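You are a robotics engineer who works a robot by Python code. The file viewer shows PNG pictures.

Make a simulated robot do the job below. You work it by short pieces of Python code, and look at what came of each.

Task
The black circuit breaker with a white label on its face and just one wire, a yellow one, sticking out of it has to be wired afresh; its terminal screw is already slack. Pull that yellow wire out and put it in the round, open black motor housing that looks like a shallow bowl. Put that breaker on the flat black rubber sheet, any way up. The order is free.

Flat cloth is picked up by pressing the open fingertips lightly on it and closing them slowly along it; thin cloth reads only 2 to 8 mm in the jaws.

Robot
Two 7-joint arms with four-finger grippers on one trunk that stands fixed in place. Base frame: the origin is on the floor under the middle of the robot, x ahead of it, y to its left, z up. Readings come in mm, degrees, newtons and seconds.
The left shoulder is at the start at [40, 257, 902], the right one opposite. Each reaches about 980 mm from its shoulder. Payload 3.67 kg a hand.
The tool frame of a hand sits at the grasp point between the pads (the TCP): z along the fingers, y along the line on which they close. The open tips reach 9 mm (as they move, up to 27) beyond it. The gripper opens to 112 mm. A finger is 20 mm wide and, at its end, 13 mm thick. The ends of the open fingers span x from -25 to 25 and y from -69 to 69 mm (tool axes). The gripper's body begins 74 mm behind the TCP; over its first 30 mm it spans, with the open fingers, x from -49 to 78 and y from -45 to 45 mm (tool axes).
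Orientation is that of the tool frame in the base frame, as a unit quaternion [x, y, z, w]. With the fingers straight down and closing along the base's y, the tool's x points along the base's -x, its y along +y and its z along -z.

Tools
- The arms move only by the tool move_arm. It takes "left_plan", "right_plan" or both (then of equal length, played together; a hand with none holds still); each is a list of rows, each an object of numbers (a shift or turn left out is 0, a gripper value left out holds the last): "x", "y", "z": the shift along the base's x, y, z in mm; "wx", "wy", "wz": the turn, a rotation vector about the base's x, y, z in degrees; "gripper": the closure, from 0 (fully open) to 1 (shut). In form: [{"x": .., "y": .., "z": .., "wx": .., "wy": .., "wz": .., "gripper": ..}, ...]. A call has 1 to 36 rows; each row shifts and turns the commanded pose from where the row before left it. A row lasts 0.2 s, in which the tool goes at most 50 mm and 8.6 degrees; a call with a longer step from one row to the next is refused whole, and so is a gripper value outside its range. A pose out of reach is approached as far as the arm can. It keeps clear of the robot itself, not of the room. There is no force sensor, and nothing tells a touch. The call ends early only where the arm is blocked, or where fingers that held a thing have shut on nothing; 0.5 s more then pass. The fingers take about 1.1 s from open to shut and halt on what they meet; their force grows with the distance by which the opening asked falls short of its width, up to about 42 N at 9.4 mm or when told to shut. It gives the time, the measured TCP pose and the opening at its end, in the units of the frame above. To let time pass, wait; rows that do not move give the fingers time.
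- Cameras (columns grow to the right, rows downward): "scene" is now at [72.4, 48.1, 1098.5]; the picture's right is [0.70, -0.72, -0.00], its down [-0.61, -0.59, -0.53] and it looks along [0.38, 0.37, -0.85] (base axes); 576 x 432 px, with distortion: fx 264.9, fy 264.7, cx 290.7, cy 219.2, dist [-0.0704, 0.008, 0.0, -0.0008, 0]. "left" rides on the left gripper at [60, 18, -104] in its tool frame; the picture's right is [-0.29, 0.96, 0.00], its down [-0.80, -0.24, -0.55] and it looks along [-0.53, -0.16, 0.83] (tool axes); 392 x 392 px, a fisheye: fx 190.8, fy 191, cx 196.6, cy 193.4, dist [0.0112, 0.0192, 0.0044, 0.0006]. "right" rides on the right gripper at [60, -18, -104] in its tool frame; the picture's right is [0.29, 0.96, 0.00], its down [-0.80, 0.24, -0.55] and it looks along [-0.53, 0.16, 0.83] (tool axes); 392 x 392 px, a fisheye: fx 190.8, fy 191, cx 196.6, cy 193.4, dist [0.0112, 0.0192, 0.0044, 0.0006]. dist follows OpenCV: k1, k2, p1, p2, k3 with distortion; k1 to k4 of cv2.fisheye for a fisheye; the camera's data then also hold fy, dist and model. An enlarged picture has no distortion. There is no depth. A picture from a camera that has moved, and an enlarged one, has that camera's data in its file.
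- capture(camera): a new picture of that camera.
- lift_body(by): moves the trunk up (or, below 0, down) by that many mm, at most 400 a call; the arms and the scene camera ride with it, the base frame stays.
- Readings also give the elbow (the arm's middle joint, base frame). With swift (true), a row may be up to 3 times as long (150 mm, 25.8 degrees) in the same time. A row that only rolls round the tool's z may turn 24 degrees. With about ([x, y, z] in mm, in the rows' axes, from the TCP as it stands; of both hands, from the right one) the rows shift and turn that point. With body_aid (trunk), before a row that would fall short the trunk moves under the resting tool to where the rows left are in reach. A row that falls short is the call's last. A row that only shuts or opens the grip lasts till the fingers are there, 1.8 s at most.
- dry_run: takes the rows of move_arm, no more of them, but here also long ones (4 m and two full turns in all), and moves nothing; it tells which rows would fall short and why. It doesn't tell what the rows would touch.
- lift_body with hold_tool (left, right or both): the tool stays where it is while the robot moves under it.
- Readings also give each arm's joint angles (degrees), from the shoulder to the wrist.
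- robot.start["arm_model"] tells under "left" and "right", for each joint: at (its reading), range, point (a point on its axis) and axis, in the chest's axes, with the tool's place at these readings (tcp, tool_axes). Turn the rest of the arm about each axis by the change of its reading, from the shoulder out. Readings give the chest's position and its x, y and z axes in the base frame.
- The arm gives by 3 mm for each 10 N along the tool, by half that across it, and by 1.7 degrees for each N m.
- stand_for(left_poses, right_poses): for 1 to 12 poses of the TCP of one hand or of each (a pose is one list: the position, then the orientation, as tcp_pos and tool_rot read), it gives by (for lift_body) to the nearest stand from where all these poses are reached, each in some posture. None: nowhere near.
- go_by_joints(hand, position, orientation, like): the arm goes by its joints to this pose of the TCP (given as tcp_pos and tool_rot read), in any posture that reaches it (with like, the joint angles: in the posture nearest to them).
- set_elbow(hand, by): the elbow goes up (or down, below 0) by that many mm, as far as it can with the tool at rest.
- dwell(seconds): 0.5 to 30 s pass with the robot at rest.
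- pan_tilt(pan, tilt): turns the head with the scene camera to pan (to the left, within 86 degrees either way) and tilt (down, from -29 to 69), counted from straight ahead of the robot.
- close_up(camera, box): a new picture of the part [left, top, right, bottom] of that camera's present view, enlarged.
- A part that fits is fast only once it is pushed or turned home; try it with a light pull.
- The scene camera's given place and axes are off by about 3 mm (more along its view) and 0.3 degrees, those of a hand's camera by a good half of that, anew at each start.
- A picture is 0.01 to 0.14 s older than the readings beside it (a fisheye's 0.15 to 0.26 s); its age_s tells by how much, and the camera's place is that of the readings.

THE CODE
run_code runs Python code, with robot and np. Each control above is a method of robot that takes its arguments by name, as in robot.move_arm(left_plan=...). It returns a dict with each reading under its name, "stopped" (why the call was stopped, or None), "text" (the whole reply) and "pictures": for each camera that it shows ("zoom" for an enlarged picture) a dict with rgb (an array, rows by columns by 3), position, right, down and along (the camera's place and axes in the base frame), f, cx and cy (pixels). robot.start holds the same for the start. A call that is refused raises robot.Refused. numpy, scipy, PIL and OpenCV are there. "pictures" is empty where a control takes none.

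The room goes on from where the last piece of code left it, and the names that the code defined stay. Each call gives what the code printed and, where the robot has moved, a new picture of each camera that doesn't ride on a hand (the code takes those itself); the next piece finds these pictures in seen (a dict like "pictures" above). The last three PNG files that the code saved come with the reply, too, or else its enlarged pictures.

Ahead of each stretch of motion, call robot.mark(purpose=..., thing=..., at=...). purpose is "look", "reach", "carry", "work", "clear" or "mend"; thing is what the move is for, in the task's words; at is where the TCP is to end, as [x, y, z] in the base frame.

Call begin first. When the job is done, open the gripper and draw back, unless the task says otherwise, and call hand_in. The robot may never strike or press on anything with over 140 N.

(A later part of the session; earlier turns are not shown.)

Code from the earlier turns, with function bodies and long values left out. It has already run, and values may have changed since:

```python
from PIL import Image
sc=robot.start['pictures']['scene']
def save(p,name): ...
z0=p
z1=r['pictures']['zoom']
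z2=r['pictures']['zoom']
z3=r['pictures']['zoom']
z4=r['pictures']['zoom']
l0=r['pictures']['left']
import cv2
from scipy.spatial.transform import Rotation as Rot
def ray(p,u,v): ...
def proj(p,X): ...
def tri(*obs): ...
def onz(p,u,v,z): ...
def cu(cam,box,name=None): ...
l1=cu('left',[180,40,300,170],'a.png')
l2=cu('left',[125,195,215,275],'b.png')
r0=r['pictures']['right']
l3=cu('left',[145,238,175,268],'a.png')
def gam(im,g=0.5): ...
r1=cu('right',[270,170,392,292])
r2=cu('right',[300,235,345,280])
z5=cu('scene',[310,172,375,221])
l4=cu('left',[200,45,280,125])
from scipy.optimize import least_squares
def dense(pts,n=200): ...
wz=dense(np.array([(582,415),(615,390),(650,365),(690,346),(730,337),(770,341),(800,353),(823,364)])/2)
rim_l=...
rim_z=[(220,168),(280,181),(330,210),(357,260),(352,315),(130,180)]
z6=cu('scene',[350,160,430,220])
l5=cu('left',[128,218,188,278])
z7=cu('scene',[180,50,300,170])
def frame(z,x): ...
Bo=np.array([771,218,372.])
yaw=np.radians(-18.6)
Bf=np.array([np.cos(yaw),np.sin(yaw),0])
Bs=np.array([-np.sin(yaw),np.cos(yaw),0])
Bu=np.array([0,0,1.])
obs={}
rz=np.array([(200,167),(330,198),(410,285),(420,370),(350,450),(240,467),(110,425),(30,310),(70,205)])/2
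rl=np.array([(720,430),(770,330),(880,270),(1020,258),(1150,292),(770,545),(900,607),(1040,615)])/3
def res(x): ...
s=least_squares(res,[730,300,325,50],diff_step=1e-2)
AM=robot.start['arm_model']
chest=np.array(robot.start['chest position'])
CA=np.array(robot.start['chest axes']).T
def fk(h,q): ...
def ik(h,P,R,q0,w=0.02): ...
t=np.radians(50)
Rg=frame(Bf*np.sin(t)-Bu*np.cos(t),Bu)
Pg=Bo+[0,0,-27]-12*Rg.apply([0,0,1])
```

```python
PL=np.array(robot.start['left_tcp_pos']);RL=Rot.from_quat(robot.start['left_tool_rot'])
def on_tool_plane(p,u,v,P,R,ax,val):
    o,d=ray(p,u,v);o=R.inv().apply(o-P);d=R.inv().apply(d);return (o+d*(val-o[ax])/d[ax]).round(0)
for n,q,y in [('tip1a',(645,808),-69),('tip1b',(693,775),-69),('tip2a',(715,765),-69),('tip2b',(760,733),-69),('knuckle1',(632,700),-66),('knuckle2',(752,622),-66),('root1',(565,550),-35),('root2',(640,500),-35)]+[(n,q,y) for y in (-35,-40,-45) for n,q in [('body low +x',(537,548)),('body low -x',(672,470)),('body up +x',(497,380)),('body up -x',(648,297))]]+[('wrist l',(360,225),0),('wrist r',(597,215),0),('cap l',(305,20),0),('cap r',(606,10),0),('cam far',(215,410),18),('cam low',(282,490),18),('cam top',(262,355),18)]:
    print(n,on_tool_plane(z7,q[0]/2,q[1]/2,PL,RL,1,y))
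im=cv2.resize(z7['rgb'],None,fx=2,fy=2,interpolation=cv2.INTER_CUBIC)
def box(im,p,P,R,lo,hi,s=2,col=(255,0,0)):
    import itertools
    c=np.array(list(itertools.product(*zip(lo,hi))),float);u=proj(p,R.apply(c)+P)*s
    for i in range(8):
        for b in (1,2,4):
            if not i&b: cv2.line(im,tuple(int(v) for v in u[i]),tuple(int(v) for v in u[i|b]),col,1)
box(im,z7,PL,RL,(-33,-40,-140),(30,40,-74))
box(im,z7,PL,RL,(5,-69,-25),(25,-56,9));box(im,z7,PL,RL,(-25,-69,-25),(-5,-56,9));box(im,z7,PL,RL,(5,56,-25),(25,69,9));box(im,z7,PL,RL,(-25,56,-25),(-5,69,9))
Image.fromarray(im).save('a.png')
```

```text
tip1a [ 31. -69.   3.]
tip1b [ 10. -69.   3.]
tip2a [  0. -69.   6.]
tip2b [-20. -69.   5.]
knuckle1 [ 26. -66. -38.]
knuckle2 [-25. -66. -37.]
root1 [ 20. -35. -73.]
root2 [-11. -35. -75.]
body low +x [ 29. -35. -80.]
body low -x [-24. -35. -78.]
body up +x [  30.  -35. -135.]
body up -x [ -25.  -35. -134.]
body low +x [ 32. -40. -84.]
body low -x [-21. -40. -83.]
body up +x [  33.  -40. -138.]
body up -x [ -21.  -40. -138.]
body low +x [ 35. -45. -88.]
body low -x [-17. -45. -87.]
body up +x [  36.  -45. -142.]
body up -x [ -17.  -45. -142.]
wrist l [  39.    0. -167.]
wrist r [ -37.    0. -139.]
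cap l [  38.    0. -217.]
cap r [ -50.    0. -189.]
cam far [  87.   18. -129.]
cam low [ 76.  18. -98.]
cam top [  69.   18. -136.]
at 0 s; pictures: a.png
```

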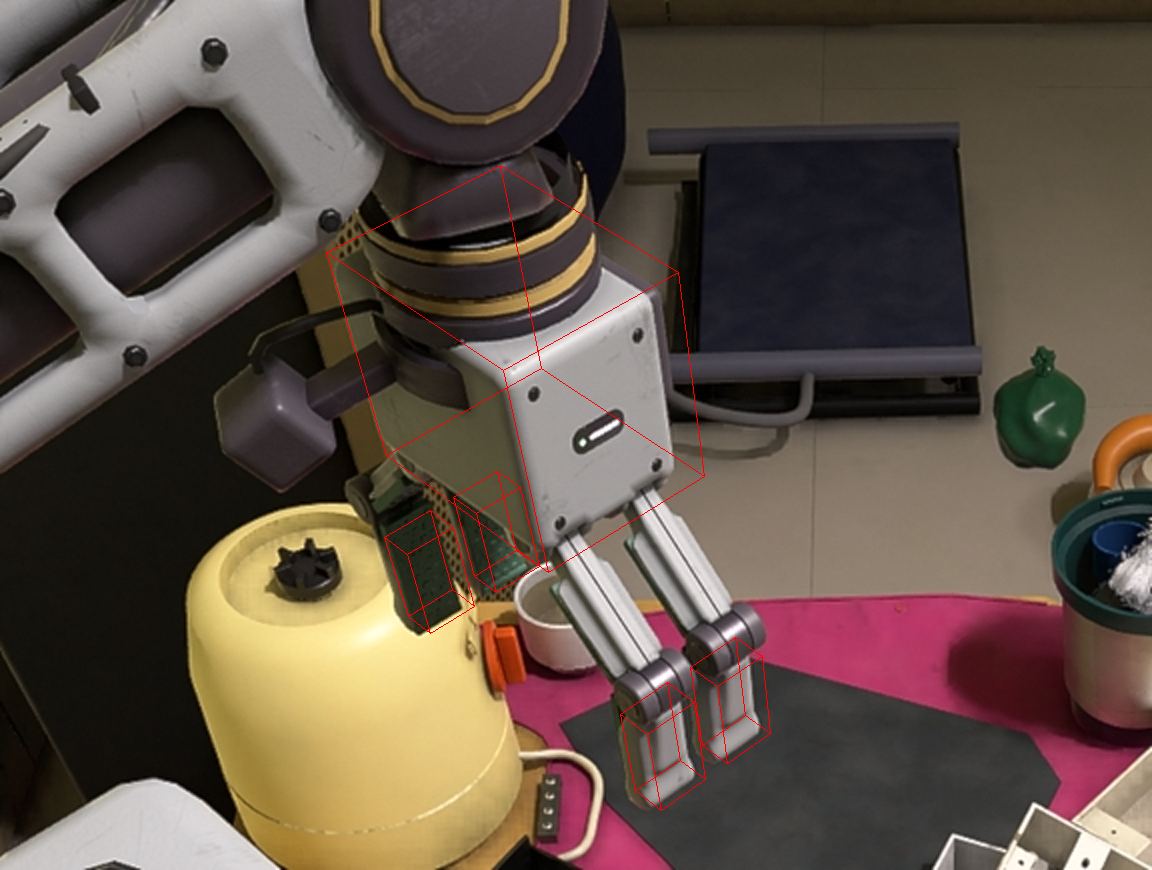

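```python
M=[[(z4,406,117),(l1,212,321)],[(z4,469,331),(l1,107,299)],[(z4,450,104),(l1,204,340)],
[(z3,507/2,324/2),(l3,426/2,543/2)],[(z3,553/2,470/2),(l3,308/2,507/2)],[(z3,413/2,321/2),(l3,460/2,508/2)],
[(z5,573/2,136/2),(l5,595/3,404/3),(r1,627/2,420/2)],[(z5,262/2,370/2),(l2,186,81),(r1,615/2,329/2)],
[(z3,412,182),(r2,295,272.5)],[(z1,218,299),(r1,583/2,256/2)],
[(z6,346/2,506/2),(l5,633/3,402/3),(r2,533/2,108/2)],[(z6,355/2,478/2),(l5,678/3,428/3),(r2,574/2,107/2)],
[(z6,509/2,548/2),(l5,527/3,487/3)],[(z6,721/2,599/2),(l5,362/3,606/3)],[(z6,516/2,722/2),(l5,204/3,396/3)],[(z4,294,294),(l4,259/2,607/2)],[(z4,268,258),(l4,342/2,600/2)]]
def which(p):
    return int(np.argmin([np.linalg.norm(p['position']-c['position']) for c in (sc,l0,r0)]))
def corr(p,x):
    R=Rot.from_rotvec(np.radians(x[:3]));q=dict(p)
    for k in('right','down','along'): q[k]=R.apply(p[k])
    q['position']=p['position']+x[3:6];return q
def tri2(*obs):
    A=np.zeros((3,3));b=np.zeros(3);rs=[]
    for p,u,v in obs:
        o,d=ray(p,u,v);Mx=np.eye(3)-np.outer(d,d);A+=Mx;b+=Mx@o;rs.append((o,Mx))
    X=np.linalg.solve(A,b);return X,np.concatenate([Mx@(X-o) for o,Mx in rs])
sig=np.r_[[.3]*3,[3]*3,[.2]*3,[2]*3,[.2]*3,[2]*3]
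def f(x):
    return np.concatenate([tri2(*[(corr(p,x[6*which(p):]),u,v) for p,u,v in m])[1]/0.5 for m in M]+[x/sig])
s=least_squares(f,np.zeros(18));CX=s.x;print(CX.round(2).reshape(3,6),np.abs(s.fun).max())
C=lambda p:corr(p,CX[6*which(p):])
for m in M[:9]: print(tri(*[(C(p),u,v) for p,u,v in m]))
cur={'z':(C(z3),np.array([(582,415),(615,390),(650,365),(690,346),(730,337),(770,341),(800,353),(823,364)])/2),
'r':(C(r2),np.array([(352,402),(400,443),(450,480),(500,510),(550,532),(590,545)])/2),
'l':(C(l3),np.array([(343,541),(315,567),(285,597),(248,634)])/2)}
wz=dense(cur['z'][1],400)
for k in 'lr':
  for q in cur[k][1]:
    best=min(((tri2((cur['z'][0],*a),(cur[k][0],*q))) for a in wz),key=lambda t:np.linalg.norm(t[1]));print(k,best[0].round(1),np.linalg.norm(best[1]).round(1))
```

```text
[[ 0.54  1.77  0.35 27.37 -5.94 -3.25]
 [-1.28  1.15 -1.28 -3.7  -1.9   4.74]
 [ 0.22 -2.73  1.28 -8.46  4.54 -3.3 ]] 18.366447785270342
(array([445.4, 603.6, 328.9]), [0.2, 0.2])
(array([387.1, 497.4, 324.3]), [0.4, 0.4])
(array([462.6, 591.3, 333.4]), [0.5, 0.5])
(array([733.8, 219.8, 394.8]), [0.1, 0.1])
(array([716.8, 201. , 394.4]), [0.0, 0.0])
(array([727.1, 230. , 393.2]), [0.0, 0.0])
(array([562.2, 300. , 470.2]), [1.6, 2.1, 2.3])
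(array([525.5, 330.1, 411. ]), [3.1, 3.4, 3.8])
(array([694.9, 168.6, 472.6]), [7.8, 7.8])
l [728.6 203.3 394.5] 0.0
l [724.6 201.  402.9] 0.0
l [720.9 198.3 411.9] 0.0
l [716.6 195.  422.3] 0.0
r [740.2 180.5 414. ] 1.0
r [730.6 177.5 429. ] 5.6
r [720.8 174.7 442.8] 9.0
r [711.4 172.3 454.9] 11.0
r [702.2 170.1 465.3] 11.5
r [694.9 168.7 472.6] 11.1
at 0 s; pictures: none, as the robot has not moved
```

```python
M[10]=M[10][:2];M[11]=M[11][:2]
print(tri((z6,246/2,552/2),(r2,533/2,108/2)),tri((z6,205/2,544/2),(r2,574/2,107/2)))
M+= [[(z6,246/2,552/2),(r2,533/2,108/2)],[(z6,205/2,544/2),(r2,574/2,107/2)]]
s=least_squares(f,np.zeros(18),loss='soft_l1',f_scale=2);CX=s.x;print(CX.round(2).reshape(3,6),np.abs(s.fun).max())
for m in M: print(tri(*[(C(p),u,v) for p,u,v in m]))
cur={'z':(C(z3),cur['z'][1]),'r':(C(r2),cur['r'][1]),'l':(C(l3),cur['l'][1])}
W=[]
for k in 'lr':
  for q in cur[k][1]:
    best=min(((tri2((cur['z'][0],*a),(cur[k][0],*q))) for a in wz),key=lambda t:np.linalg.norm(t[1]));print(k,best[0].round(1),np.linalg.norm(best[1]).round(1));W.append(best[0])
```

```text
(array([682.4, 246.6, 319.2]), [1.4, 1.4]) (array([676.4, 255.5, 320.9]), [1.9, 1.9])
[[-0.14 -0.1  -0.02  2.61 -0.78  1.23]
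 [-0.02 -0.09 -0.03 -1.22  0.14 -0.36]
 [ 0.07  0.05 -0.08  0.1   0.21 -0.18]] 1.2498831637904013
(array([469.1, 628. , 296.2]), [0.5, 0.5])
(array([405.3, 512.3, 297.4]), [0.7, 0.7])
(array([487.3, 614.9, 301.5]), [0.0, 0.0])
(array([778.5, 224.1, 371. ]), [0.0, 0.0])
(array([760.3, 204.2, 370.1]), [0.2, 0.2])
(array([771. , 234.9, 369.5]), [0.2, 0.2])
(array([581.9, 308.3, 457.5]), [0.3, 0.2, 0.5])
(array([543. , 339.3, 397.9]), [0.3, 0.2, 0.2])
(array([718.1, 169.7, 457.8]), [0.3, 0.3])
(array([492.6, 214. , 412.1]), [0.1, 0.1])
(array([712.4, 232.2, 324.8]), [0.1, 0.1])
(array([723.9, 236.4, 322.5]), [0.1, 0.1])
(array([738.5, 195.4, 315.5]), [0.1, 0.1])
(array([762.9, 146. , 315.4]), [0.3, 0.3])
(array([676.7, 160.2, 335.3]), [0.2, 0.2])
(array([348.2, 558. , 338. ]), [0.0, 0.0])
(array([354.9, 585. , 332.5]), [0.0, 0.0])
(array([682.5, 242.8, 323.3]), [0.3, 0.3])
(array([676.5, 251.7, 324.9]), [0.2, 0.2])
l [773.6 206.6 370.2] 0.0
l [768.7 204.1 379.4] 0.0
l [764.  201.3 389.2] 0.0
l [758.8 197.8 400.5] 0.0
r [770.6 204.3 378.2] 0.0
r [761.9 197.9 398.5] 0.0
r [751.4 190.2 417.7] 0.0
r [738.7 180.3 435.4] 0.0
r [725.6 171.2 450.1] 0.3
r [718.1 169.8 457.8] 0.5
at 0 s; pictures: none, as the robot has not moved
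```

```python
def onz2(p,u,v,z):
    o,d=ray(p,u,v);return o+d*(z-o[2])/d[2]
def res(x):
    return [np.linalg.norm(onz2(C(l4),*q,x[2])[:2]-x[:2])-x[3] for q in rim_l]+[np.linalg.norm(onz2(C(z4),*q,x[2])[:2]-x[:2])-x[3] for q in rim_z]
s=least_squares(res,[300,570,350,80]);print('housing',s.x,s.fun.round(1))
G=np.array([750,189,420.]);dW=np.array([-0.488,-0.37,0.79]);dW/=np.linalg.norm(dW)
blue=np.array([582,308,457.5]);SL=np.array([40,257,902.])
def zdir(yaw,down):
    a,b=np.radians([yaw,down]);return np.array([np.cos(a)*np.cos(b),np.sin(a)*np.cos(b),-np.sin(b)])
def segd(X,a,b):
    t=np.clip((X-a)@(b-a)/((b-a)@(b-a)),0,1);return np.linalg.norm(X-a-t*(b-a))
for yw in (-55,-60,-65,-70):
  for dn in (15,20,25):
    z=zdir(yw,dn);R=frame(z,-dW);P=G-17*z;wr=P-221.5*z
    q,e=ik('left',P,R,np.array([20,30,20,40,74,-60,18.]));pts=fk('left',q)[2]
    print(yw,dn,'ang',round(np.degrees(np.arccos(-z@dW))),'wrist',wr.round(),round(np.linalg.norm(wr-SL)),'blue',round(segd(blue,wr,pts[3])),round(segd(blue,wr,P)),q.round(),round(e,1))
print('white box',tri((C(z5),443/2,100/2),(C(l2),253,84)),tri((C(z5),353/2,215/2),(C(l2),291,103)))
```

```text
housing [316.26386216 583.50926919 345.97862901  70.3481511 ] [ 0.4  0.   0.3 -1.6  0.5  2.8 -0.2  0.5  1.3 -0.2 -1.  -1.4 -1.9 -0.1
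 -0.  -1.   1.8]
-55 15 ang 80 wrist [618. 378. 482.] 725 blue 73 71 [  32.    7.    8.   42.   82.  -64. -139.] 0.0
-55 20 ang 76 wrist [621. 373. 502.] 715 blue 81 76 [  30.    9.    3.   46.   80.  -61. -133.] 0.0
-55 25 ang 72 wrist [626. 366. 521.] 708 blue 91 84 [  30.   11.   -2.   50.   77.  -59. -127.] 0.0
-60 15 ang 82 wrist [635. 389. 482.] 740 blue 84 87 [  38.    8.   10.   31.   81.  -69. -144.] 0.0
-60 20 ang 79 wrist [638. 383. 502.] 731 blue 91 91 [  36.    9.    5.   38.   79.  -67. -137.] 0.0
-60 25 ang 75 wrist [642. 376. 521.] 722 blue 100 97 [  34.   11.   -1.   43.   77.  -65. -131.] 0.0
-65 15 ang 85 wrist [653. 398. 482.] 756 blue 100 102 [  50.    9.   14.   10.   76.  -73. -153.] 2.2
-65 20 ang 81 wrist [655. 392. 502.] 746 blue 103 105 [  43.    9.    7.   25.   77.  -71. -143.] 0.1
-65 25 ang 77 wrist [659. 385. 521.] 738 blue 110 110 [  40.   10.    1.   33.   76.  -70. -136.] 0.0
-70 15 ang 88 wrist [671. 405. 482.] 773 blue 109 117 [  51.   10.   13.   10.   75.  -75. -152.] 14.2
-70 20 ang 84 wrist [673. 400. 502.] 763 blue 117 119 [  52.   10.   10.   10.   72.  -74. -150.] 7.0
-70 25 ang 80 wrist [676. 392. 521.] 754 blue 126 123 [  53.   10.    7.   12.   70.  -73. -146.] 0.5
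white box (array([609.3, 363.3, 369.9]), [24.7, 24.7]) (array([630. , 378.3, 334.6]), [0.2, 0.2])
at 0 s; pictures: none, as the robot has not moved
```

```python
from math import comb
ST=dict(robot.start)
CMD={'left':(np.array(ST['left_tcp_pos'],float),Rot.from_quat(ST['left_tool_rot'])),'right':(np.array(ST['right_tcp_pos'],float),Rot.from_quat(ST['right_tool_rot']))}
def path(P0,R0,P1,R1,via=(),g=None,vmax=42,wmax=7.5,rot=(0,1),gr=(0,1),nmin=2,rv=None):
    cp=np.array([P0,*via,P1],float);k=len(cp)-1
    tt=np.linspace(0,1,400);B=sum(comb(k,i)*(tt**i*(1-tt)**(k-i))[:,None]*cp[i] for i in range(k+1))
    sl=np.r_[0,np.cumsum(np.linalg.norm(np.diff(B,axis=0),axis=1))]+tt*1e-6;sl/=sl[-1]
    if rv is None: rv=(R1*R0.inv()).as_rotvec()
    for n in range(nmin,37):
        v=np.minimum(1,np.minimum(np.arange(n)+.7,n-np.arange(n)-.3)/3.);s=np.r_[0,np.cumsum(v)]/v.sum()
        Ps=np.stack([np.interp(s,sl,B[:,i]) for i in range(3)],1)
        a=np.clip((s-rot[0])/(rot[1]-rot[0]),0,1)
        dP=np.diff(Ps,axis=0);dw=np.diff(a)[:,None]*np.degrees(rv)
        if np.linalg.norm(dP,axis=1).max()<=vmax and np.linalg.norm(dw,axis=1).max()<=wmax: break
    rows=[dict(zip(('x','y','z','wx','wy','wz'),map(float,np.r_[p,w]))) for p,w in zip(dP,dw)]
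    if g:
        for r,si in zip(rows,s[1:]): r['gripper']=float(g[0]+(g[1]-g[0])*np.clip((si-gr[0])/(gr[1]-gr[0]),0,1))
    return rows
def pose(h='left'): return np.array(ST[h+'_tcp_pos'],float),Rot.from_quat(ST[h+'_tool_rot'])
def go(**kw):
    r=robot.move_arm(**kw);ST.update(r)
    print('stopped',r['stopped'],'t',r['clock'])
    for h in('left','right'):
        if h+'_plan' in kw: print(h,r[h+'_tcp_pos'],r[h+'_tool_rot'],r[h+'_gripper_width'],r[h+'_joint angles'],r[h+'_elbow'])
    return r
zL=zdir(-60,22);Rw=frame(zL,dW);Pw=G-14*zL;Ppre=Pw-70*zL
print(np.degrees((Rw*RL.inv()).magnitude()),Ppre)
rows1=path(PL,RL,Ppre,Rw,via=[[560,420,640],Ppre-90*zL+[0,0,25]],g=(0,0.62),gr=(0.3,0.9),rot=(0,0.92))
print(len(rows1))
def one(P0,R0,P1,R1): return [dict(zip(('x','y','z','wx','wy','wz'),map(float,np.r_[np.array(P1)-P0,np.degrees((R1*R0.inv()).as_rotvec())])))]
Rh=frame([0,0,-1],[-1,0,0])
r=robot.dry_run(left_plan=rows1+one(Ppre,Rw,Pw,Rw)+one(Pw,Rw,Pw+[-15,-10,70],Rw)+one(Pw+[-15,-10,70],Rw,[316,583,420],Rh));print(r['text'])
```

```text
102.11650546303072 [711.05827811 256.44904085 451.46695385]
18
left hand would fall short: row 11, 12, 13, 14, 15, 16, 17, 18, 19, 20, 21 (row 11: joint 1, 5 at its end (1 is at the shoulder); short by 29.0 mm and 6.0 degrees; another posture of the arm reaches the last pose; with body_aid the robot looks for a place from which the rows are in reach)
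at 0 s; pictures: scene
```

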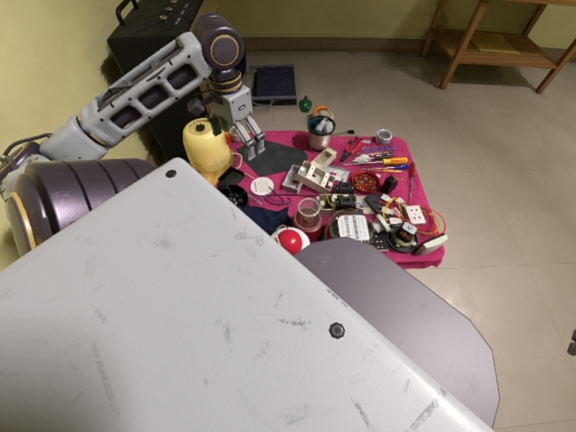

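```python
def poses_of(P,R,rows):
    out=[]
    for r in rows:
        P=P+np.array([r.get(k,0) for k in 'xyz']);R=Rot.from_rotvec(np.radians([r.get(k,0) for k in('wx','wy','wz')]))*R;out.append((P,R))
    return out
def sim(h,q,P,R,rows,pr=True):
    q=np.array(q,float)
    for i,(p,r) in enumerate(poses_of(P,R,rows)):
        q,e=ik(h,p,r,q);pts=fk(h,q)[2]
        if pr: print(i+1,p.round(),q.round(),round(e,1),'elb',pts[3].round(),'wd',round(np.linalg.norm(pts[5]-SL)),'blue',round(min(segd(blue,pts[5],pts[3]),segd(blue,pts[5],p))))
    return q
q0=np.array(ST['left_joint angles'])
sim('left',q0,PL,RL,rows1)
```

```text
1 [351. 482. 662.] [ -33.   62.   42.  128.   76. -108.   20.] 0.0 elb [-21. 577. 766.] wd 387 blue 355
2 [368. 476. 660.] [ -31.   65.   39.  125.   79. -106.   23.] 0.0 elb [ -6. 583. 776.] wd 406 blue 339
3 [395. 468. 655.] [ -26.   70.   32.  120.   85. -101.   28.] 0.0 elb [ 17. 592. 795.] wd 435 blue 315
4 [425. 457. 648.] [-21.  76.  24. 114.  92. -93.  32.] 0.0 elb [ 40. 600. 823.] wd 465 blue 289
5 [454. 446. 640.] [ -5.  76.   7. 108.  96. -90.  36.] 0.0 elb [ 64. 599. 819.] wd 494 blue 262
6 [482. 433. 630.] [  7.  69.  -3. 103.  94. -92.  39.] 0.0 elb [ 87. 585. 782.] wd 520 blue 236
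7 [510. 421. 619.] [ 13.  64.  -7.  98.  94. -92.  42.] 0.0 elb [108. 570. 755.] wd 544 blue 210
8 [536. 407. 606.] [ 17.  59. -10.  93.  93. -91.  45.] 0.0 elb [125. 555. 734.] wd 566 blue 184
9 [561. 393. 592.] [ 20.  54. -11.  88.  93. -89.  48.] 0.0 elb [141. 538. 716.] wd 585 blue 160
10 [585. 378. 576.] [ 21.  50. -12.  84.  94. -86.  50.] 0.0 elb [154. 522. 699.] wd 604 blue 138
11 [608. 363. 559.] [ 23.  46. -12.  79.  94. -82.  52.] 0.0 elb [165. 504. 684.] wd 620 blue 118
12 [630. 346. 542.] [ 23.  42. -12.  75.  94. -79.  53.] 0.0 elb [174. 486. 670.] wd 635 blue 104
13 [650. 329. 523.] [ 24.  38. -12.  71.  95. -75.  55.] 0.0 elb [182. 466. 657.] wd 649 blue 97
14 [669. 311. 504.] [ 24.  34. -12.  67.  96. -71.  55.] 0.0 elb [190. 445. 645.] wd 663 blue 98
15 [686. 292. 484.] [ 24.  29. -11.  63.  97. -66.  55.] 0.0 elb [196. 423. 633.] wd 675 blue 98
16 [700. 274. 467.] [ 26.  26. -11.  58.  97. -64.  54.] 0.0 elb [207. 404. 629.] wd 687 blue 95
17 [708. 262. 456.] [ 28.  24. -12.  55.  97. -63.  52.] 0.0 elb [218. 393. 630.] wd 696 blue 94
18 [711. 256. 451.] [ 28.  23. -12.  53.  97. -63.  51.] 0.0 elb [222. 389. 631.] wd 700 blue 93
at 0 s; pictures: none, as the robot has not moved
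```

```python
tail=one(Ppre,Rw,Pw,Rw)+one(Pw,Rw,Pw+[-15,-10,70],Rw)+one(Pw+[-15,-10,70],Rw,[316,583,420],Rh)
cands={}
for name,via,rot in [('a',[[500,380,620],Ppre-70*zL+[0,0,40]],(0.1,1)),('b',[[480,330,600],Ppre-60*zL+[0,0,60]],(0.2,1)),('c',[[450,420,560],Ppre-80*zL+[0,0,60]],(0.0,1)),('d',[[450,330,560],Ppre-60*zL+[0,0,70]],(0.3,1))]:
    rows=path(PL,RL,Ppre,Rw,via=via,g=(0,0.62),gr=(0.2,0.7),rot=rot);cands[name]=rows
    print(name,len(rows),robot.dry_run(left_plan=rows+tail)['text'])
```

```text
a 18 left hand would fall short: row 11, 12, 13, 14, 15, 16, 17, 18, 19, 20, 21 (row 11: joint 1, 5 at its end (1 is at the shoulder); short by 6.0 mm and 1.0 degrees; another posture of the arm reaches the last pose; with body_aid the robot looks for a place from which the rows are in reach)
b 20 left hand would fall short: row 13, 14, 15, 16, 17, 18, 19, 20, 21, 22, 23 (row 13: joint 1, 5 at its end (1 is at the shoulder); short by 13.0 mm and 3.0 degrees; another posture of the arm reaches the last pose; with body_aid the robot looks for a place from which the rows are in reach)
c 17 left hand would fall short: row 10, 11, 12, 13, 14, 15, 16, 17, 18, 19, 20 (row 10: joint 1, 5 at its end (1 is at the shoulder); short by 9.0 mm and 2.0 degrees; another posture of the arm reaches the last pose; with body_aid the robot looks for a place from which the rows are in reach)
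d 23 left hand would fall short: row 15, 16, 17, 18, 19, 20, 21, 22, 23, 24, 25, 26 (row 15: joint 1, 5 at its end (1 is at the shoulder); short by 6.0 mm and 1.0 degrees; another posture of the arm reaches the last pose; with body_aid the robot looks for a place from which the rows are in reach)
at 0 s; pictures: scene
```

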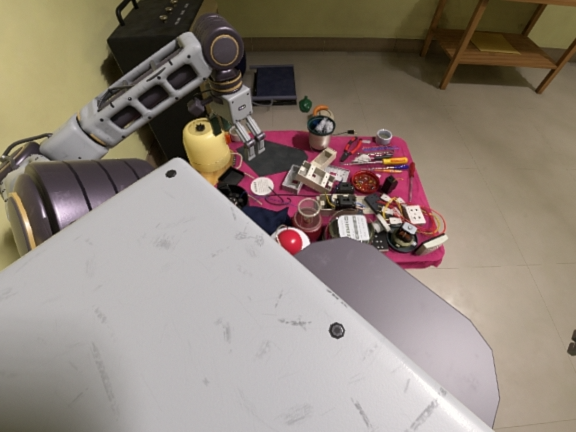

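```python
print(robot.stand_for(left_poses=[list(Pw)+list(Rw.as_quat()),list(Ppre)+list(Rw.as_quat())])['text'])
for P,R in [([600,360,560],RL),([600,360,660],RL),([600,360,560],Rw),([600,360,660],Rw),([650,300,480],RL),([745,185,430],frame(zdir(0,50),[0,0,-1])),([745,185,430],frame(zdir(34,30),[0,0,-1])),(Pw,frame(zL,-dW)),(Pw,Rw),([343,484,500],RL)]:
    print(P,R.apply([0,0,1]).round(2),robot.dry_run(left_plan=one(PL,RL,P,R))['text'][:230])
```

```text
by: None
[600, 360, 560] [ 0.  0. -1.] every row is in reach
[600, 360, 660] [ 0.  0. -1.] every row is in reach
[600, 360, 560] [ 0.46 -0.8  -0.37] every row is in reach
[600, 360, 660] [ 0.46 -0.8  -0.37] every row is in reach
[650, 300, 480] [ 0.  0. -1.] every row is in reach
[745, 185, 430] [ 0.64  0.   -0.77] every row is in reach
[745, 185, 430] [ 0.72  0.48 -0.5 ] every row is in reach
[743.50971302 200.24150681 425.24449231] [ 0.46 -0.8  -0.37] every row is in reach
[743.50971302 200.24150681 425.24449231] [ 0.46 -0.8  -0.37] every row is in reach
[343, 484, 500] [ 0.  0. -1.] every row is in reach
at 0 s; pictures: scene
```

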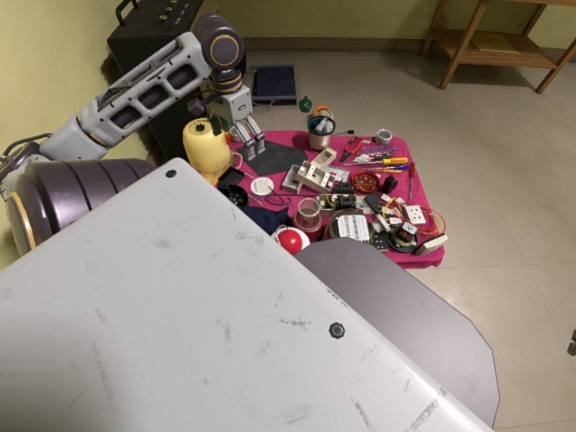

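```python
r=robot.dry_run(left_plan=one(PL,RL,Ppre,Rw)+tail);print({k:v for k,v in r.items() if k!='pictures'})
print(robot.stand_for(left_poses=[list(PL)+list(RL.as_quat())])['text'], robot.stand_for(left_poses=[list(Ppre)+list(Rw.as_quat())])['text'])
for name,via,rot,vm in [('s',[],(0,1),42),('s2',[],(0,1),49),('e',[[600,350,560]],(0,1),49),('f',[[600,370,560]],(0,0.8),49),('g',[[400,450,520],[620,370,580]],(0.1,1),49),('h',[[600,480,560]],(0,1),49)]:
    rows=path(PL,RL,Ppre,Rw,via=via,g=(0,0.62),gr=(0.2,0.7),rot=rot,vmax=vm,wmax=8.5);cands[name]=rows
    print(name,len(rows),robot.dry_run(left_plan=rows+tail)['text'][:230])
```

```text
{'stopped': None, 'text': 'every row is in reach', 'every row is in reach': ''}
by: 0.0 by: 0.0
s 15 left hand would fall short: row 9, 10, 11, 12, 13, 14, 15, 16, 17, 18 (row 9: joint 1, 5 at its end (1 is at the shoulder); short by 14.0 mm and 3.0 degrees; another posture of the arm reaches the last pose; with body_aid the robo
s2 15 left hand would fall short: row 9, 10, 11, 12, 13, 14, 15, 16, 17, 18 (row 9: joint 1, 5 at its end (1 is at the shoulder); short by 14.0 mm and 3.0 degrees; another posture of the arm reaches the last pose; with body_aid the robo
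e 15 left hand would fall short: row 9, 10, 11, 12, 13, 14, 15, 16, 17, 18 (row 9: joint 1, 5 at its end (1 is at the shoulder); short by 11.0 mm and 2.0 degrees; another posture of the arm reaches the last pose; with body_aid the robo
f 18 left hand would fall short: row 10, 11, 12, 13, 14, 15, 16, 17, 18, 19, 20, 21 (row 10: joint 1, 5 at its end (1 is at the shoulder); short by 11.0 mm and 3.0 degrees; another posture of the arm reaches the last pose; with body_ai
g 16 every row is in reach
h 15 left hand would fall short: row 9, 10, 11, 12, 13, 14, 15, 16, 17, 18 (row 9: joint 1, 5 at its end (1 is at the shoulder); short by 38.0 mm and 8.0 degrees; another posture of the arm reaches the last pose; with body_aid the robo
at 0 s; pictures: scene
```

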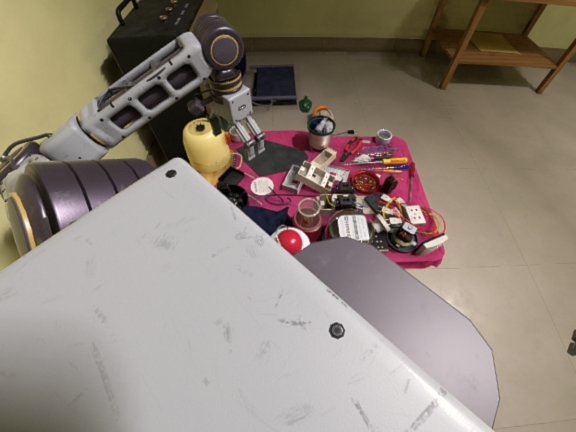

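```python
for name,via,rot,vm in [('g0',[[420,440,550],[620,370,580]],(0.1,1),49),('g1',[[400,450,520],[620,370,580]],(0.05,1),49),('g2',[[380,455,490],[620,370,600]],(0.12,1),49),('g3',[[380,455,490],[620,370,600]],(0.0,1),49)]:
    rows=path(PL,RL,Ppre,Rw,via=via,g=(0,0.62),gr=(0.1,0.6),rot=rot,vmax=vm,wmax=8.5);cands[name]=rows
    print(name,len(rows),robot.dry_run(left_plan=rows+tail)['text'][:230])
sim('left',q0,PL,RL,cands['g2'])
```

```text
g0 16 left hand would fall short: row 10, 11, 12, 13, 14, 15, 16, 17, 18, 19 (row 10: joint 1, 5 at its end (1 is at the shoulder); short by 24.0 mm and 5.0 degrees; another posture of the arm reaches the last pose; with body_aid the ro
g1 16 every row is in reach
g2 17 left hand would fall short: row 11, 12, 13, 14, 15, 16, 17, 18, 19, 20 (row 11: joint 1, 5 at its end (1 is at the shoulder); short by 35.0 mm and 8.0 degrees; another posture of the arm reaches the last pose; with body_aid the ro
g3 15 every row is in reach
1 [345. 483. 655.] [ -35.   61.   43.  130.   74. -108.   18.] 0.0 elb [-28. 574. 763.] wd 380 blue 354
2 [351. 479. 637.] [ -35.   61.   40.  129.   72. -105.   19.] 0.0 elb [-26. 575. 765.] wd 385 blue 338
3 [366. 470. 610.] [ -34.   64.   33.  127.   71. -100.   21.] 0.0 elb [-15. 580. 773.] wd 396 blue 310
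4 [390. 459. 587.] [-28.  67.  24. 121.  75. -95.  25.] 0.0 elb [  7. 585. 777.] wd 428 blue 276
5 [418. 445. 571.] [-16.  67.  13. 115.  79. -92.  30.] 0.0 elb [ 33. 583. 768.] wd 461 blue 242
6 [449. 431. 560.] [ -5.  63.   3. 108.  80. -92.  33.] 0.0 elb [ 59. 570. 742.] wd 493 blue 208
7 [480. 416. 553.] [  3.  58.  -2. 102.  81. -93.  36.] 0.0 elb [ 83. 553. 717.] wd 523 blue 177
8 [511. 400. 547.] [ 10.  53.  -5.  96.  82. -93.  39.] 0.0 elb [107. 535. 696.] wd 550 blue 147
9 [542. 384. 542.] [ 14.  48.  -7.  90.  83. -92.  43.] 0.0 elb [129. 516. 681.] wd 575 blue 121
10 [572. 366. 537.] [ 18.  44.  -8.  85.  83. -90.  46.] 0.0 elb [149. 496. 668.] wd 598 blue 99
11 [601. 348. 529.] [ 21.  39.  -8.  79.  84. -87.  48.] 0.0 elb [167. 476. 657.] wd 619 blue 84
12 [629. 330. 519.] [ 23.  35.  -8.  74.  84. -83.  51.] 0.0 elb [183. 455. 648.] wd 638 blue 81
13 [656. 310. 506.] [ 25.  31.  -7.  69.  85. -79.  52.] 0.0 elb [196. 433. 640.] wd 656 blue 88
14 [679. 290. 489.] [ 26.  26.  -7.  63.  86. -75.  53.] 0.0 elb [208. 410. 632.] wd 673 blue 99
15 [697. 272. 471.] [ 27.  23.  -6.  58.  87. -70.  53.] 0.0 elb [216. 388. 626.] wd 687 blue 99
16 [707. 261. 457.] [ 27.  20.  -5.  55.  88. -68.  52.] 0.0 elb [221. 374. 623.] wd 696 blue 95
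17 [711. 256. 451.] [ 28.  19.  -4.  53.  88. -67.  52.] 0.0 elb [223. 369. 622.] wd 700 blue 93
at 0 s; pictures: scene
```

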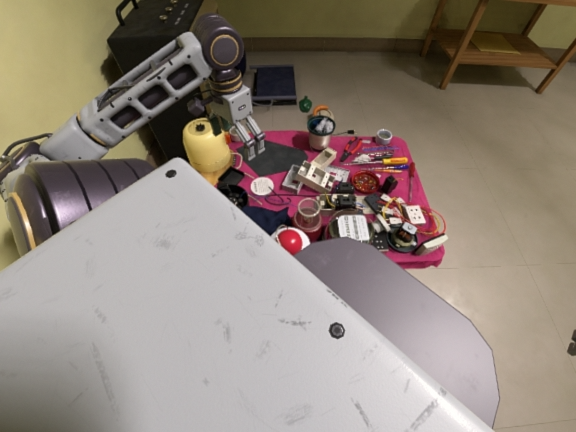

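```python
Pv=Pw-85*zL+[0,0,15]
qg,e=ik('left',Pv,Rw,np.array([27,25,-12,55,95,-65,52.]));print(Pv,qg,e)
for a in np.linspace(0,1,11):
    q=q0+(qg-q0)*a;p,R,pts=fk('left',q)
    print(p.round(),R.apply([0,0,1]).round(2),'wr',pts[5].round(),'elb',pts[3].round(),'blue',round(min(segd(blue,pts[5],pts[3]),segd(blue,pts[5],p))),R.inv().apply(blue-p).round())
```

```text
[704.1043992  268.49351243 472.08605275] [ 26.27402179  25.14795949 -10.6614178   58.49949611  96.00155028
 -64.01763631  54.90195237] 0.0012232310962081527
[342. 483. 665.] [ 0. -0. -1.] wr [342. 483. 886.] elb [-28. 573. 762.] blue 362 [-239. -175.  208.]
[370. 488. 639.] [ 0.05 -0.16 -0.99] wr [359. 523. 858.] elb [-21. 562. 736.] blue 332 [-176. -177.  219.]
[400. 487. 614.] [ 0.11 -0.31 -0.95] wr [375. 555. 823.] elb [-10. 549. 711.] blue 299 [-116. -162.  223.]
[433. 480. 588.] [ 0.18 -0.44 -0.88] wr [394. 577. 783.] elb [  7. 535. 688.] blue 262 [ -63. -134.  216.]
[469. 467. 562.] [ 0.24 -0.55 -0.8 ] wr [416. 588. 740.] elb [ 28. 519. 667.] blue 222 [-21. -97. 198.]
[507. 448. 539.] [ 0.3  -0.63 -0.72] wr [441. 588. 697.] elb [ 53. 502. 649.] blue 179 [  9. -56. 169.]
[547. 422. 518.] [ 0.35 -0.7  -0.63] wr [470. 577. 657.] elb [ 81. 484. 635.] blue 134 [ 28. -16. 130.]
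[587. 390. 501.] [ 0.39 -0.75 -0.54] wr [502. 555. 621.] elb [111. 464. 626.] blue 93 [37. 21. 82.]
[628. 353. 487.] [ 0.42 -0.78 -0.47] wr [535. 525. 591.] elb [144. 444. 622.] blue 70 [37. 52. 29.]
[667. 312. 477.] [ 0.44 -0.79 -0.41] wr [569. 488. 569.] elb [177. 422. 623.] blue 83 [ 29.  78. -27.]
[704. 268. 472.] [ 0.46 -0.8  -0.37] wr [601. 446. 555.] elb [210. 400. 629.] blue 99 [ 15.  98. -83.]
at 0 s; pictures: none, as the robot has not moved
```

```python
Pv=np.array([698,279,535.])
qg,e=ik('left',Pv,Rw,np.array([29,29,-12,60,92,-70,52.]));print(Pv,qg,e)
for a in np.linspace(0.5,1,11):
    q=q0+(qg-q0)*a;p,R,pts=fk('left',q)
    print(p.round(),R.apply([0,0,1]).round(2),'wr',pts[5].round(),'elb',pts[3].round(),R.inv().apply(blue-p).round())
print(Rw.as_matrix().round(2),Rw.inv().apply(np.array(W)-Pv).round())
```

```text
[698. 279. 535.] [ 24.2351608   28.68188207  -8.44373316  69.15059397  94.32386339
 -65.83408708  64.24878779] 0.0037644992677633906
[502. 440. 568.] [ 0.29 -0.6  -0.74] wr [437. 573. 733.] elb [ 49. 510. 657.] [ -1. -43. 184.]
[522. 429. 561.] [ 0.32 -0.64 -0.7 ] wr [451. 570. 716.] elb [ 61. 502. 650.] [  7. -20. 168.]
[541. 416. 554.] [ 0.34 -0.67 -0.66] wr [465. 564. 700.] elb [ 75. 494. 644.] [ 13.   2. 150.]
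[561. 402. 549.] [ 0.36 -0.7  -0.62] wr [480. 557. 685.] elb [ 89. 486. 638.] [ 16.  24. 130.]
[581. 388. 544.] [ 0.38 -0.72 -0.58] wr [496. 548. 671.] elb [103. 477. 634.] [ 16.  44. 108.]
[601. 372. 540.] [ 0.4  -0.74 -0.54] wr [512. 536. 659.] elb [118. 468. 631.] [13. 63. 84.]
[621. 355. 537.] [ 0.42 -0.76 -0.5 ] wr [529. 523. 647.] elb [133. 459. 629.] [ 9. 80. 59.]
[641. 337. 535.] [ 0.43 -0.78 -0.46] wr [545. 509. 637.] elb [149. 450. 628.] [ 2. 96. 33.]
[660. 318. 534.] [ 0.44 -0.79 -0.43] wr [562. 493. 629.] elb [165. 440. 628.] [ -6. 110.   6.]
[679. 299. 534.] [ 0.45 -0.8  -0.4 ] wr [579. 475. 623.] elb [181. 431. 630.] [-16. 121. -21.]
[698. 279. 535.] [ 0.46 -0.8  -0.37] wr [595. 457. 618.] elb [196. 421. 632.] [-27. 131. -48.]
[[-0.39 -0.79  0.46]
 [-0.57 -0.19 -0.8 ]
 [ 0.72 -0.58 -0.37]] [[-108.   49.  155.]
 [ -98.   48.  151.]
 [ -88.   47.  148.]
 [ -75.   45.  144.]
 [-100.   47.  152.]
 [ -78.   44.  146.]
 [ -56.   42.  140.]
 [ -32.   44.  135.]
 [ -11.   48.  131.]
 [  -2.   49.  126.]]
at 0 s; pictures: none, as the robot has not moved
```

```python
Pv=np.array([700,276,545.])
qg,e=ik('left',Pv,Rw,qg)
robot.mark(purpose='reach',thing='yellow wire',at=[float(v) for v in Pw])
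r=robot.go_by_joints(hand='left',position=[float(v) for v in Pv],orientation=[float(v) for v in Rw.as_quat()],like=[float(v) for v in qg]);ST.update(r);print(r['text'])
def cap(cam,name=None,s=2,g=0.8):
    p=robot.capture(camera=cam)['pictures'][cam]
    if name: show(p,name,s,g)
    return p
def show(p,name,s=2,g=0.8,pts=None):
    im=cv2.resize(gam(p['rgb'],g),None,fx=s,fy=s,interpolation=cv2.INTER_CUBIC)
    if pts is not None:
        for u in proj(p,pts): cv2.circle(im,(int(round(u[0]*s)),int(round(u[1]*s))),3,(0,255,255),1)
    Image.fromarray(im).save(name)
def zoom_at(cam,X,half,name=None,s=2,g=0.8,pts=None):
    p=cap(cam);u=proj(p,X)[0];h,w=p['rgb'].shape[:2];hx=half*w/h
    z=cu(cam,[max(0,u[0]-hx),max(0,u[1]-half),min(w,u[0]+hx),min(h,u[1]+half)])
    if name: show(z,name,s,g,pts)
    return z
la=cap('left','a.png')
lb=zoom_at('left',[755,193,410],65,'b.png',pts=np.array(W))
lc=zoom_at('left',[775,212,370],24,'c.png',g=0.6)
```

```text
clock: 5.2
left_tcp_pos: [700.1, 276.2, 546.5]
left_tool_rot: [-0.54, 0.629, -0.549, -0.104]
left_gripper_width: 111.9
left_joint angles: [24.1, 29.0, -8.1, 71.2, 93.8, -66.1, 66.1]
left_elbow: [195.2, 428.4, 633.9]
right_tcp_pos: [463.9, -365.7, 610.4]
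right_tool_rot: [0.0, 1.0, 0.0, -0.001]
right_gripper_width: 111.8
right_joint angles: [44.6, 76.0, -50.5, 118.6, -101.2, 90.3, -141.1]
right_elbow: [131.9, -591.2, 836.4]
trunk travel left (down, up): [-23.0, 491.0]
chest position: [3.4, 0.6, 901.8]
chest axes: [[1.0, 0.0, -0.004], [0.0, 1.0, 0.0003], [0.004, -0.0003, 1.0]]
head pan, tilt: [44.0, 58.1]
at 5 s; pictures: scene, a.png, b.png, c.png
```

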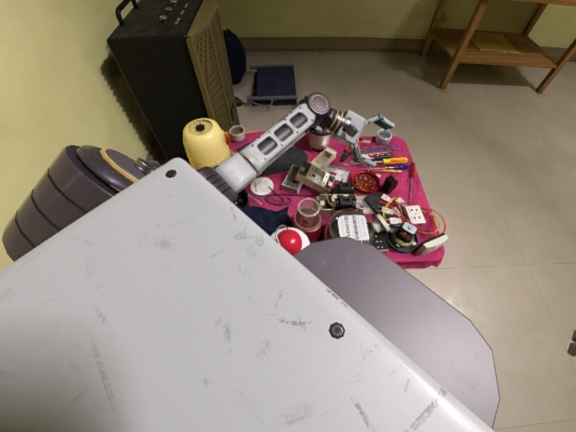

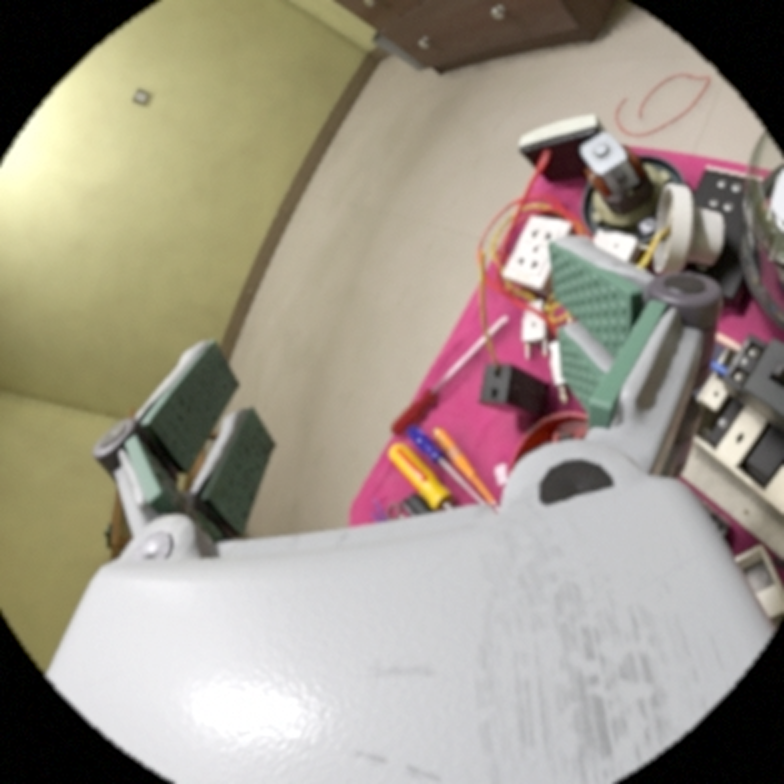

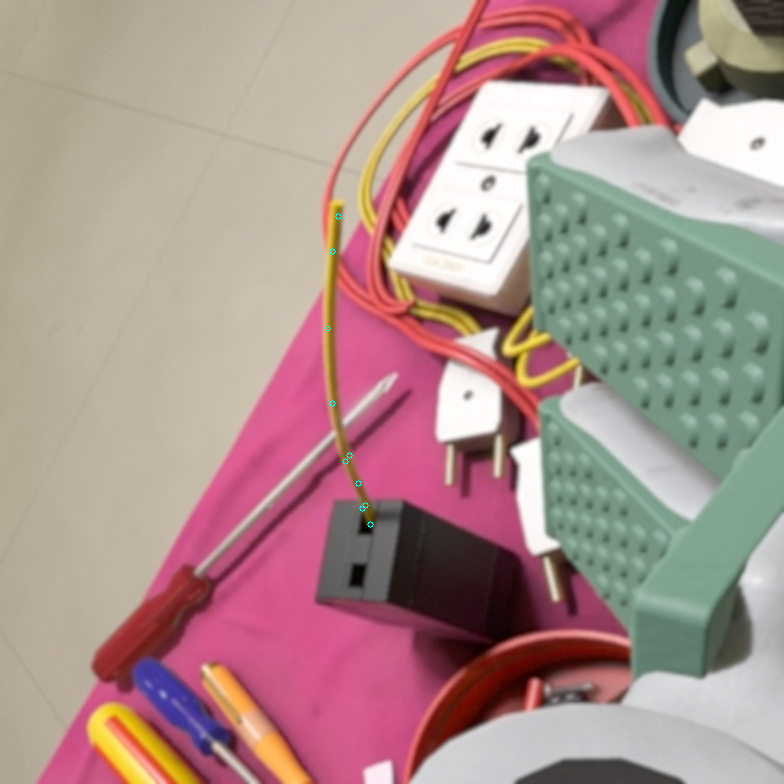

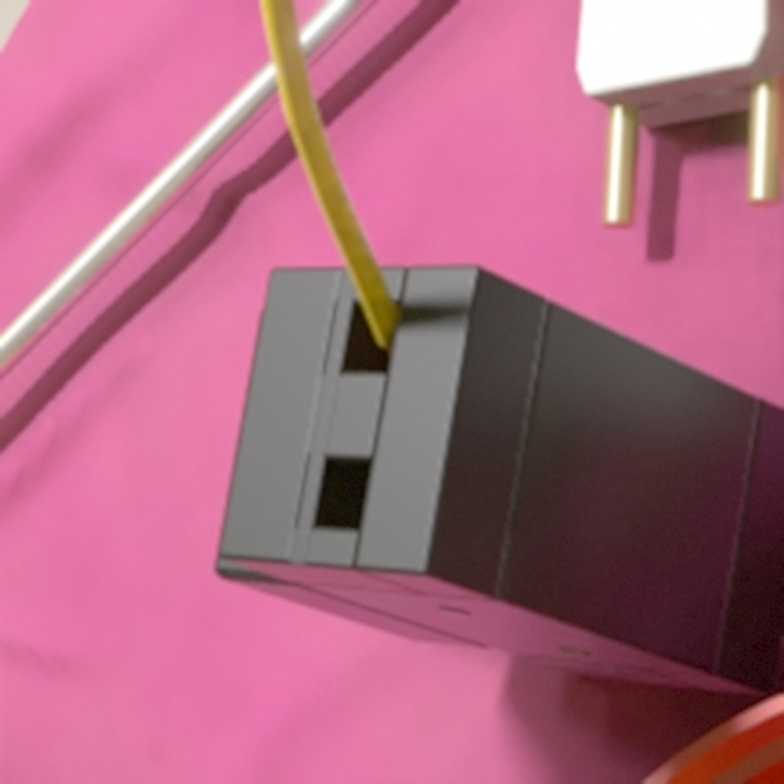

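```python
wl=np.array([(370,521),(358,490),(346,457),(336,415),(331,370),(330,320),(333,260),(337,205)])/2
W2=[]
for q in wl:
    best=min(((tri2((C(z3),*a),(lb,*q))) for a in wz),key=lambda t:np.linalg.norm(t[1]));print(best[0].round(1),np.linalg.norm(best[1]).round(1),Rw.inv().apply(best[0]-Pw).round(1));W2.append(best[0])
print(Rw.inv().apply(np.array(W)-Pw).round(1))
for n,a,b in [('back-left',(413,321),(427,573)),('back-right',(553,470),(478,267)),('front-left',(547,256),(220,556)),('front-right',(686,405),(273,270)),('holeL',(507,324),(344,493))]:
    print(n,tri((C(z3),a[0]/2,a[1]/2),(lc,b[0]/2,b[1]/2)))
P,R=pose()
rows=path(P,R,Pw,Rw,via=[Pw-60*zL],g=(0,0.68),gr=(0,0.6),vmax=28)
print(len(rows),robot.dry_run(left_plan=rows+tail[1:])['text'])
```

```text
[772.5 206.2 371.7] 0.0 [-53.6   6.9  28.7]
[766.2 202.  386.3] 0.0 [-38.2   4.2  23.7]
[760.2 197.6 400. ] 0.0 [-23.4   1.8  19.3]
[752.7 192.1 414.3] 0.0 [-6.9  0.6 14.9]
[744.5 186.5 426.8] 0.0 [ 8.5  0.9 10.9]
[736.  180.3 438.1] 0.0 [23.6  2.3  7.7]
[726.5 172.7 448.7] 0.0 [39.3  5.1  5.5]
[716.  169.3 460. ] 0.7 [53.5  7.5 -0.9]
[[-55.3   6.8  29.5]
 [-45.3   5.8  25.8]
 [-34.8   4.4  22.1]
 [-22.6   2.6  18.3]
 [-47.    5.   27. ]
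 [-25.3   1.4  20.4]
 [ -2.9   0.   14.5]
 [ 20.6   1.7  10. ]
 [ 41.5   5.3   5.7]
 [ 50.8   7.1   0.5]]
back-left (array([768.6, 234. , 372.4]), [0.5, 0.5])
back-right (array([759.1, 203.5, 372.4]), [0.8, 0.8])
front-left (array([793.3, 226.6, 372.8]), [0.7, 0.7])
front-right (array([783.4, 196.1, 372.6]), [1.1, 1.1])
holeL (array([777.1, 223.5, 373.2]), [0.5, 0.5])
9 every row is in reach
at 5 s; pictures: scene
```

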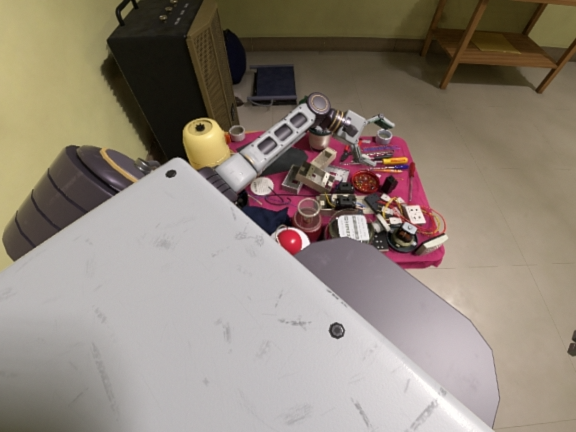

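```python
W2=np.array(W2)
Pw2=Pw+Rw.apply([-5,1.4,0])
rows=path(P,R,Pw2,Rw,via=[Pw2-60*zL],g=(0,0.70),gr=(0,0.55),vmax=26)
r=go(left_plan=rows)
P,R=pose();print(Pw2,R.inv().apply(W2-P).round(1))
ld=cap('left','a.png',pts=W2)
le=zoom_at('left',G,60,'b.png',pts=W2)
za=zoom_at('scene',[755,200,400],28,'c.png')
```

```text
stopped None t 7.4
left [743.4, 202.1, 419.2] [-0.54, 0.628, -0.55, -0.103] 33.7 [35.6, 14.6, -11.0, 39.4, 92.4, -61.0, 44.7] [266.0, 339.4, 643.7]
[744.36827959 202.80525073 420.81165117] [[-48.3   3.7  28. ]
 [-32.8   1.   22.9]
 [-18.   -1.4  18.5]
 [ -1.6  -2.6  14.2]
 [ 13.9  -2.4  10.2]
 [ 29.   -0.9   7. ]
 [ 44.6   1.9   4.8]
 [ 58.9   4.2  -1.6]]
Traceback (most recent call last):
  File "code23", line 7, in <module>
    ld=cap('left','a.png',pts=W2)
TypeError: cap() got an unexpected keyword argument 'pts'
at 7 s; pictures: scene
```

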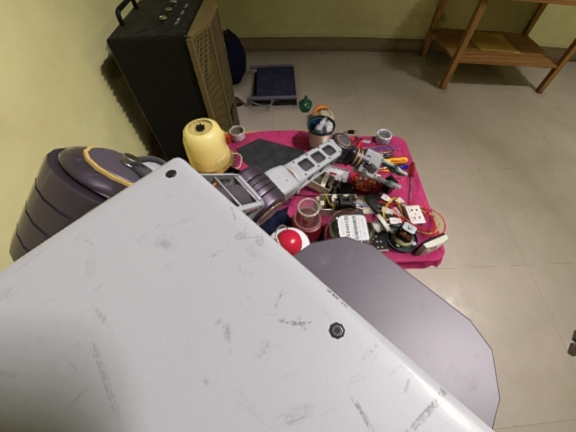

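```python
ld=cap('left');show(ld,'a.png',pts=W2)
le=zoom_at('left',G,70,'b.png',pts=W2)
za=zoom_at('scene',[755,200,400],28,'c.png')
```

```text
at 7 s; pictures: a.png, b.png, c.png
```

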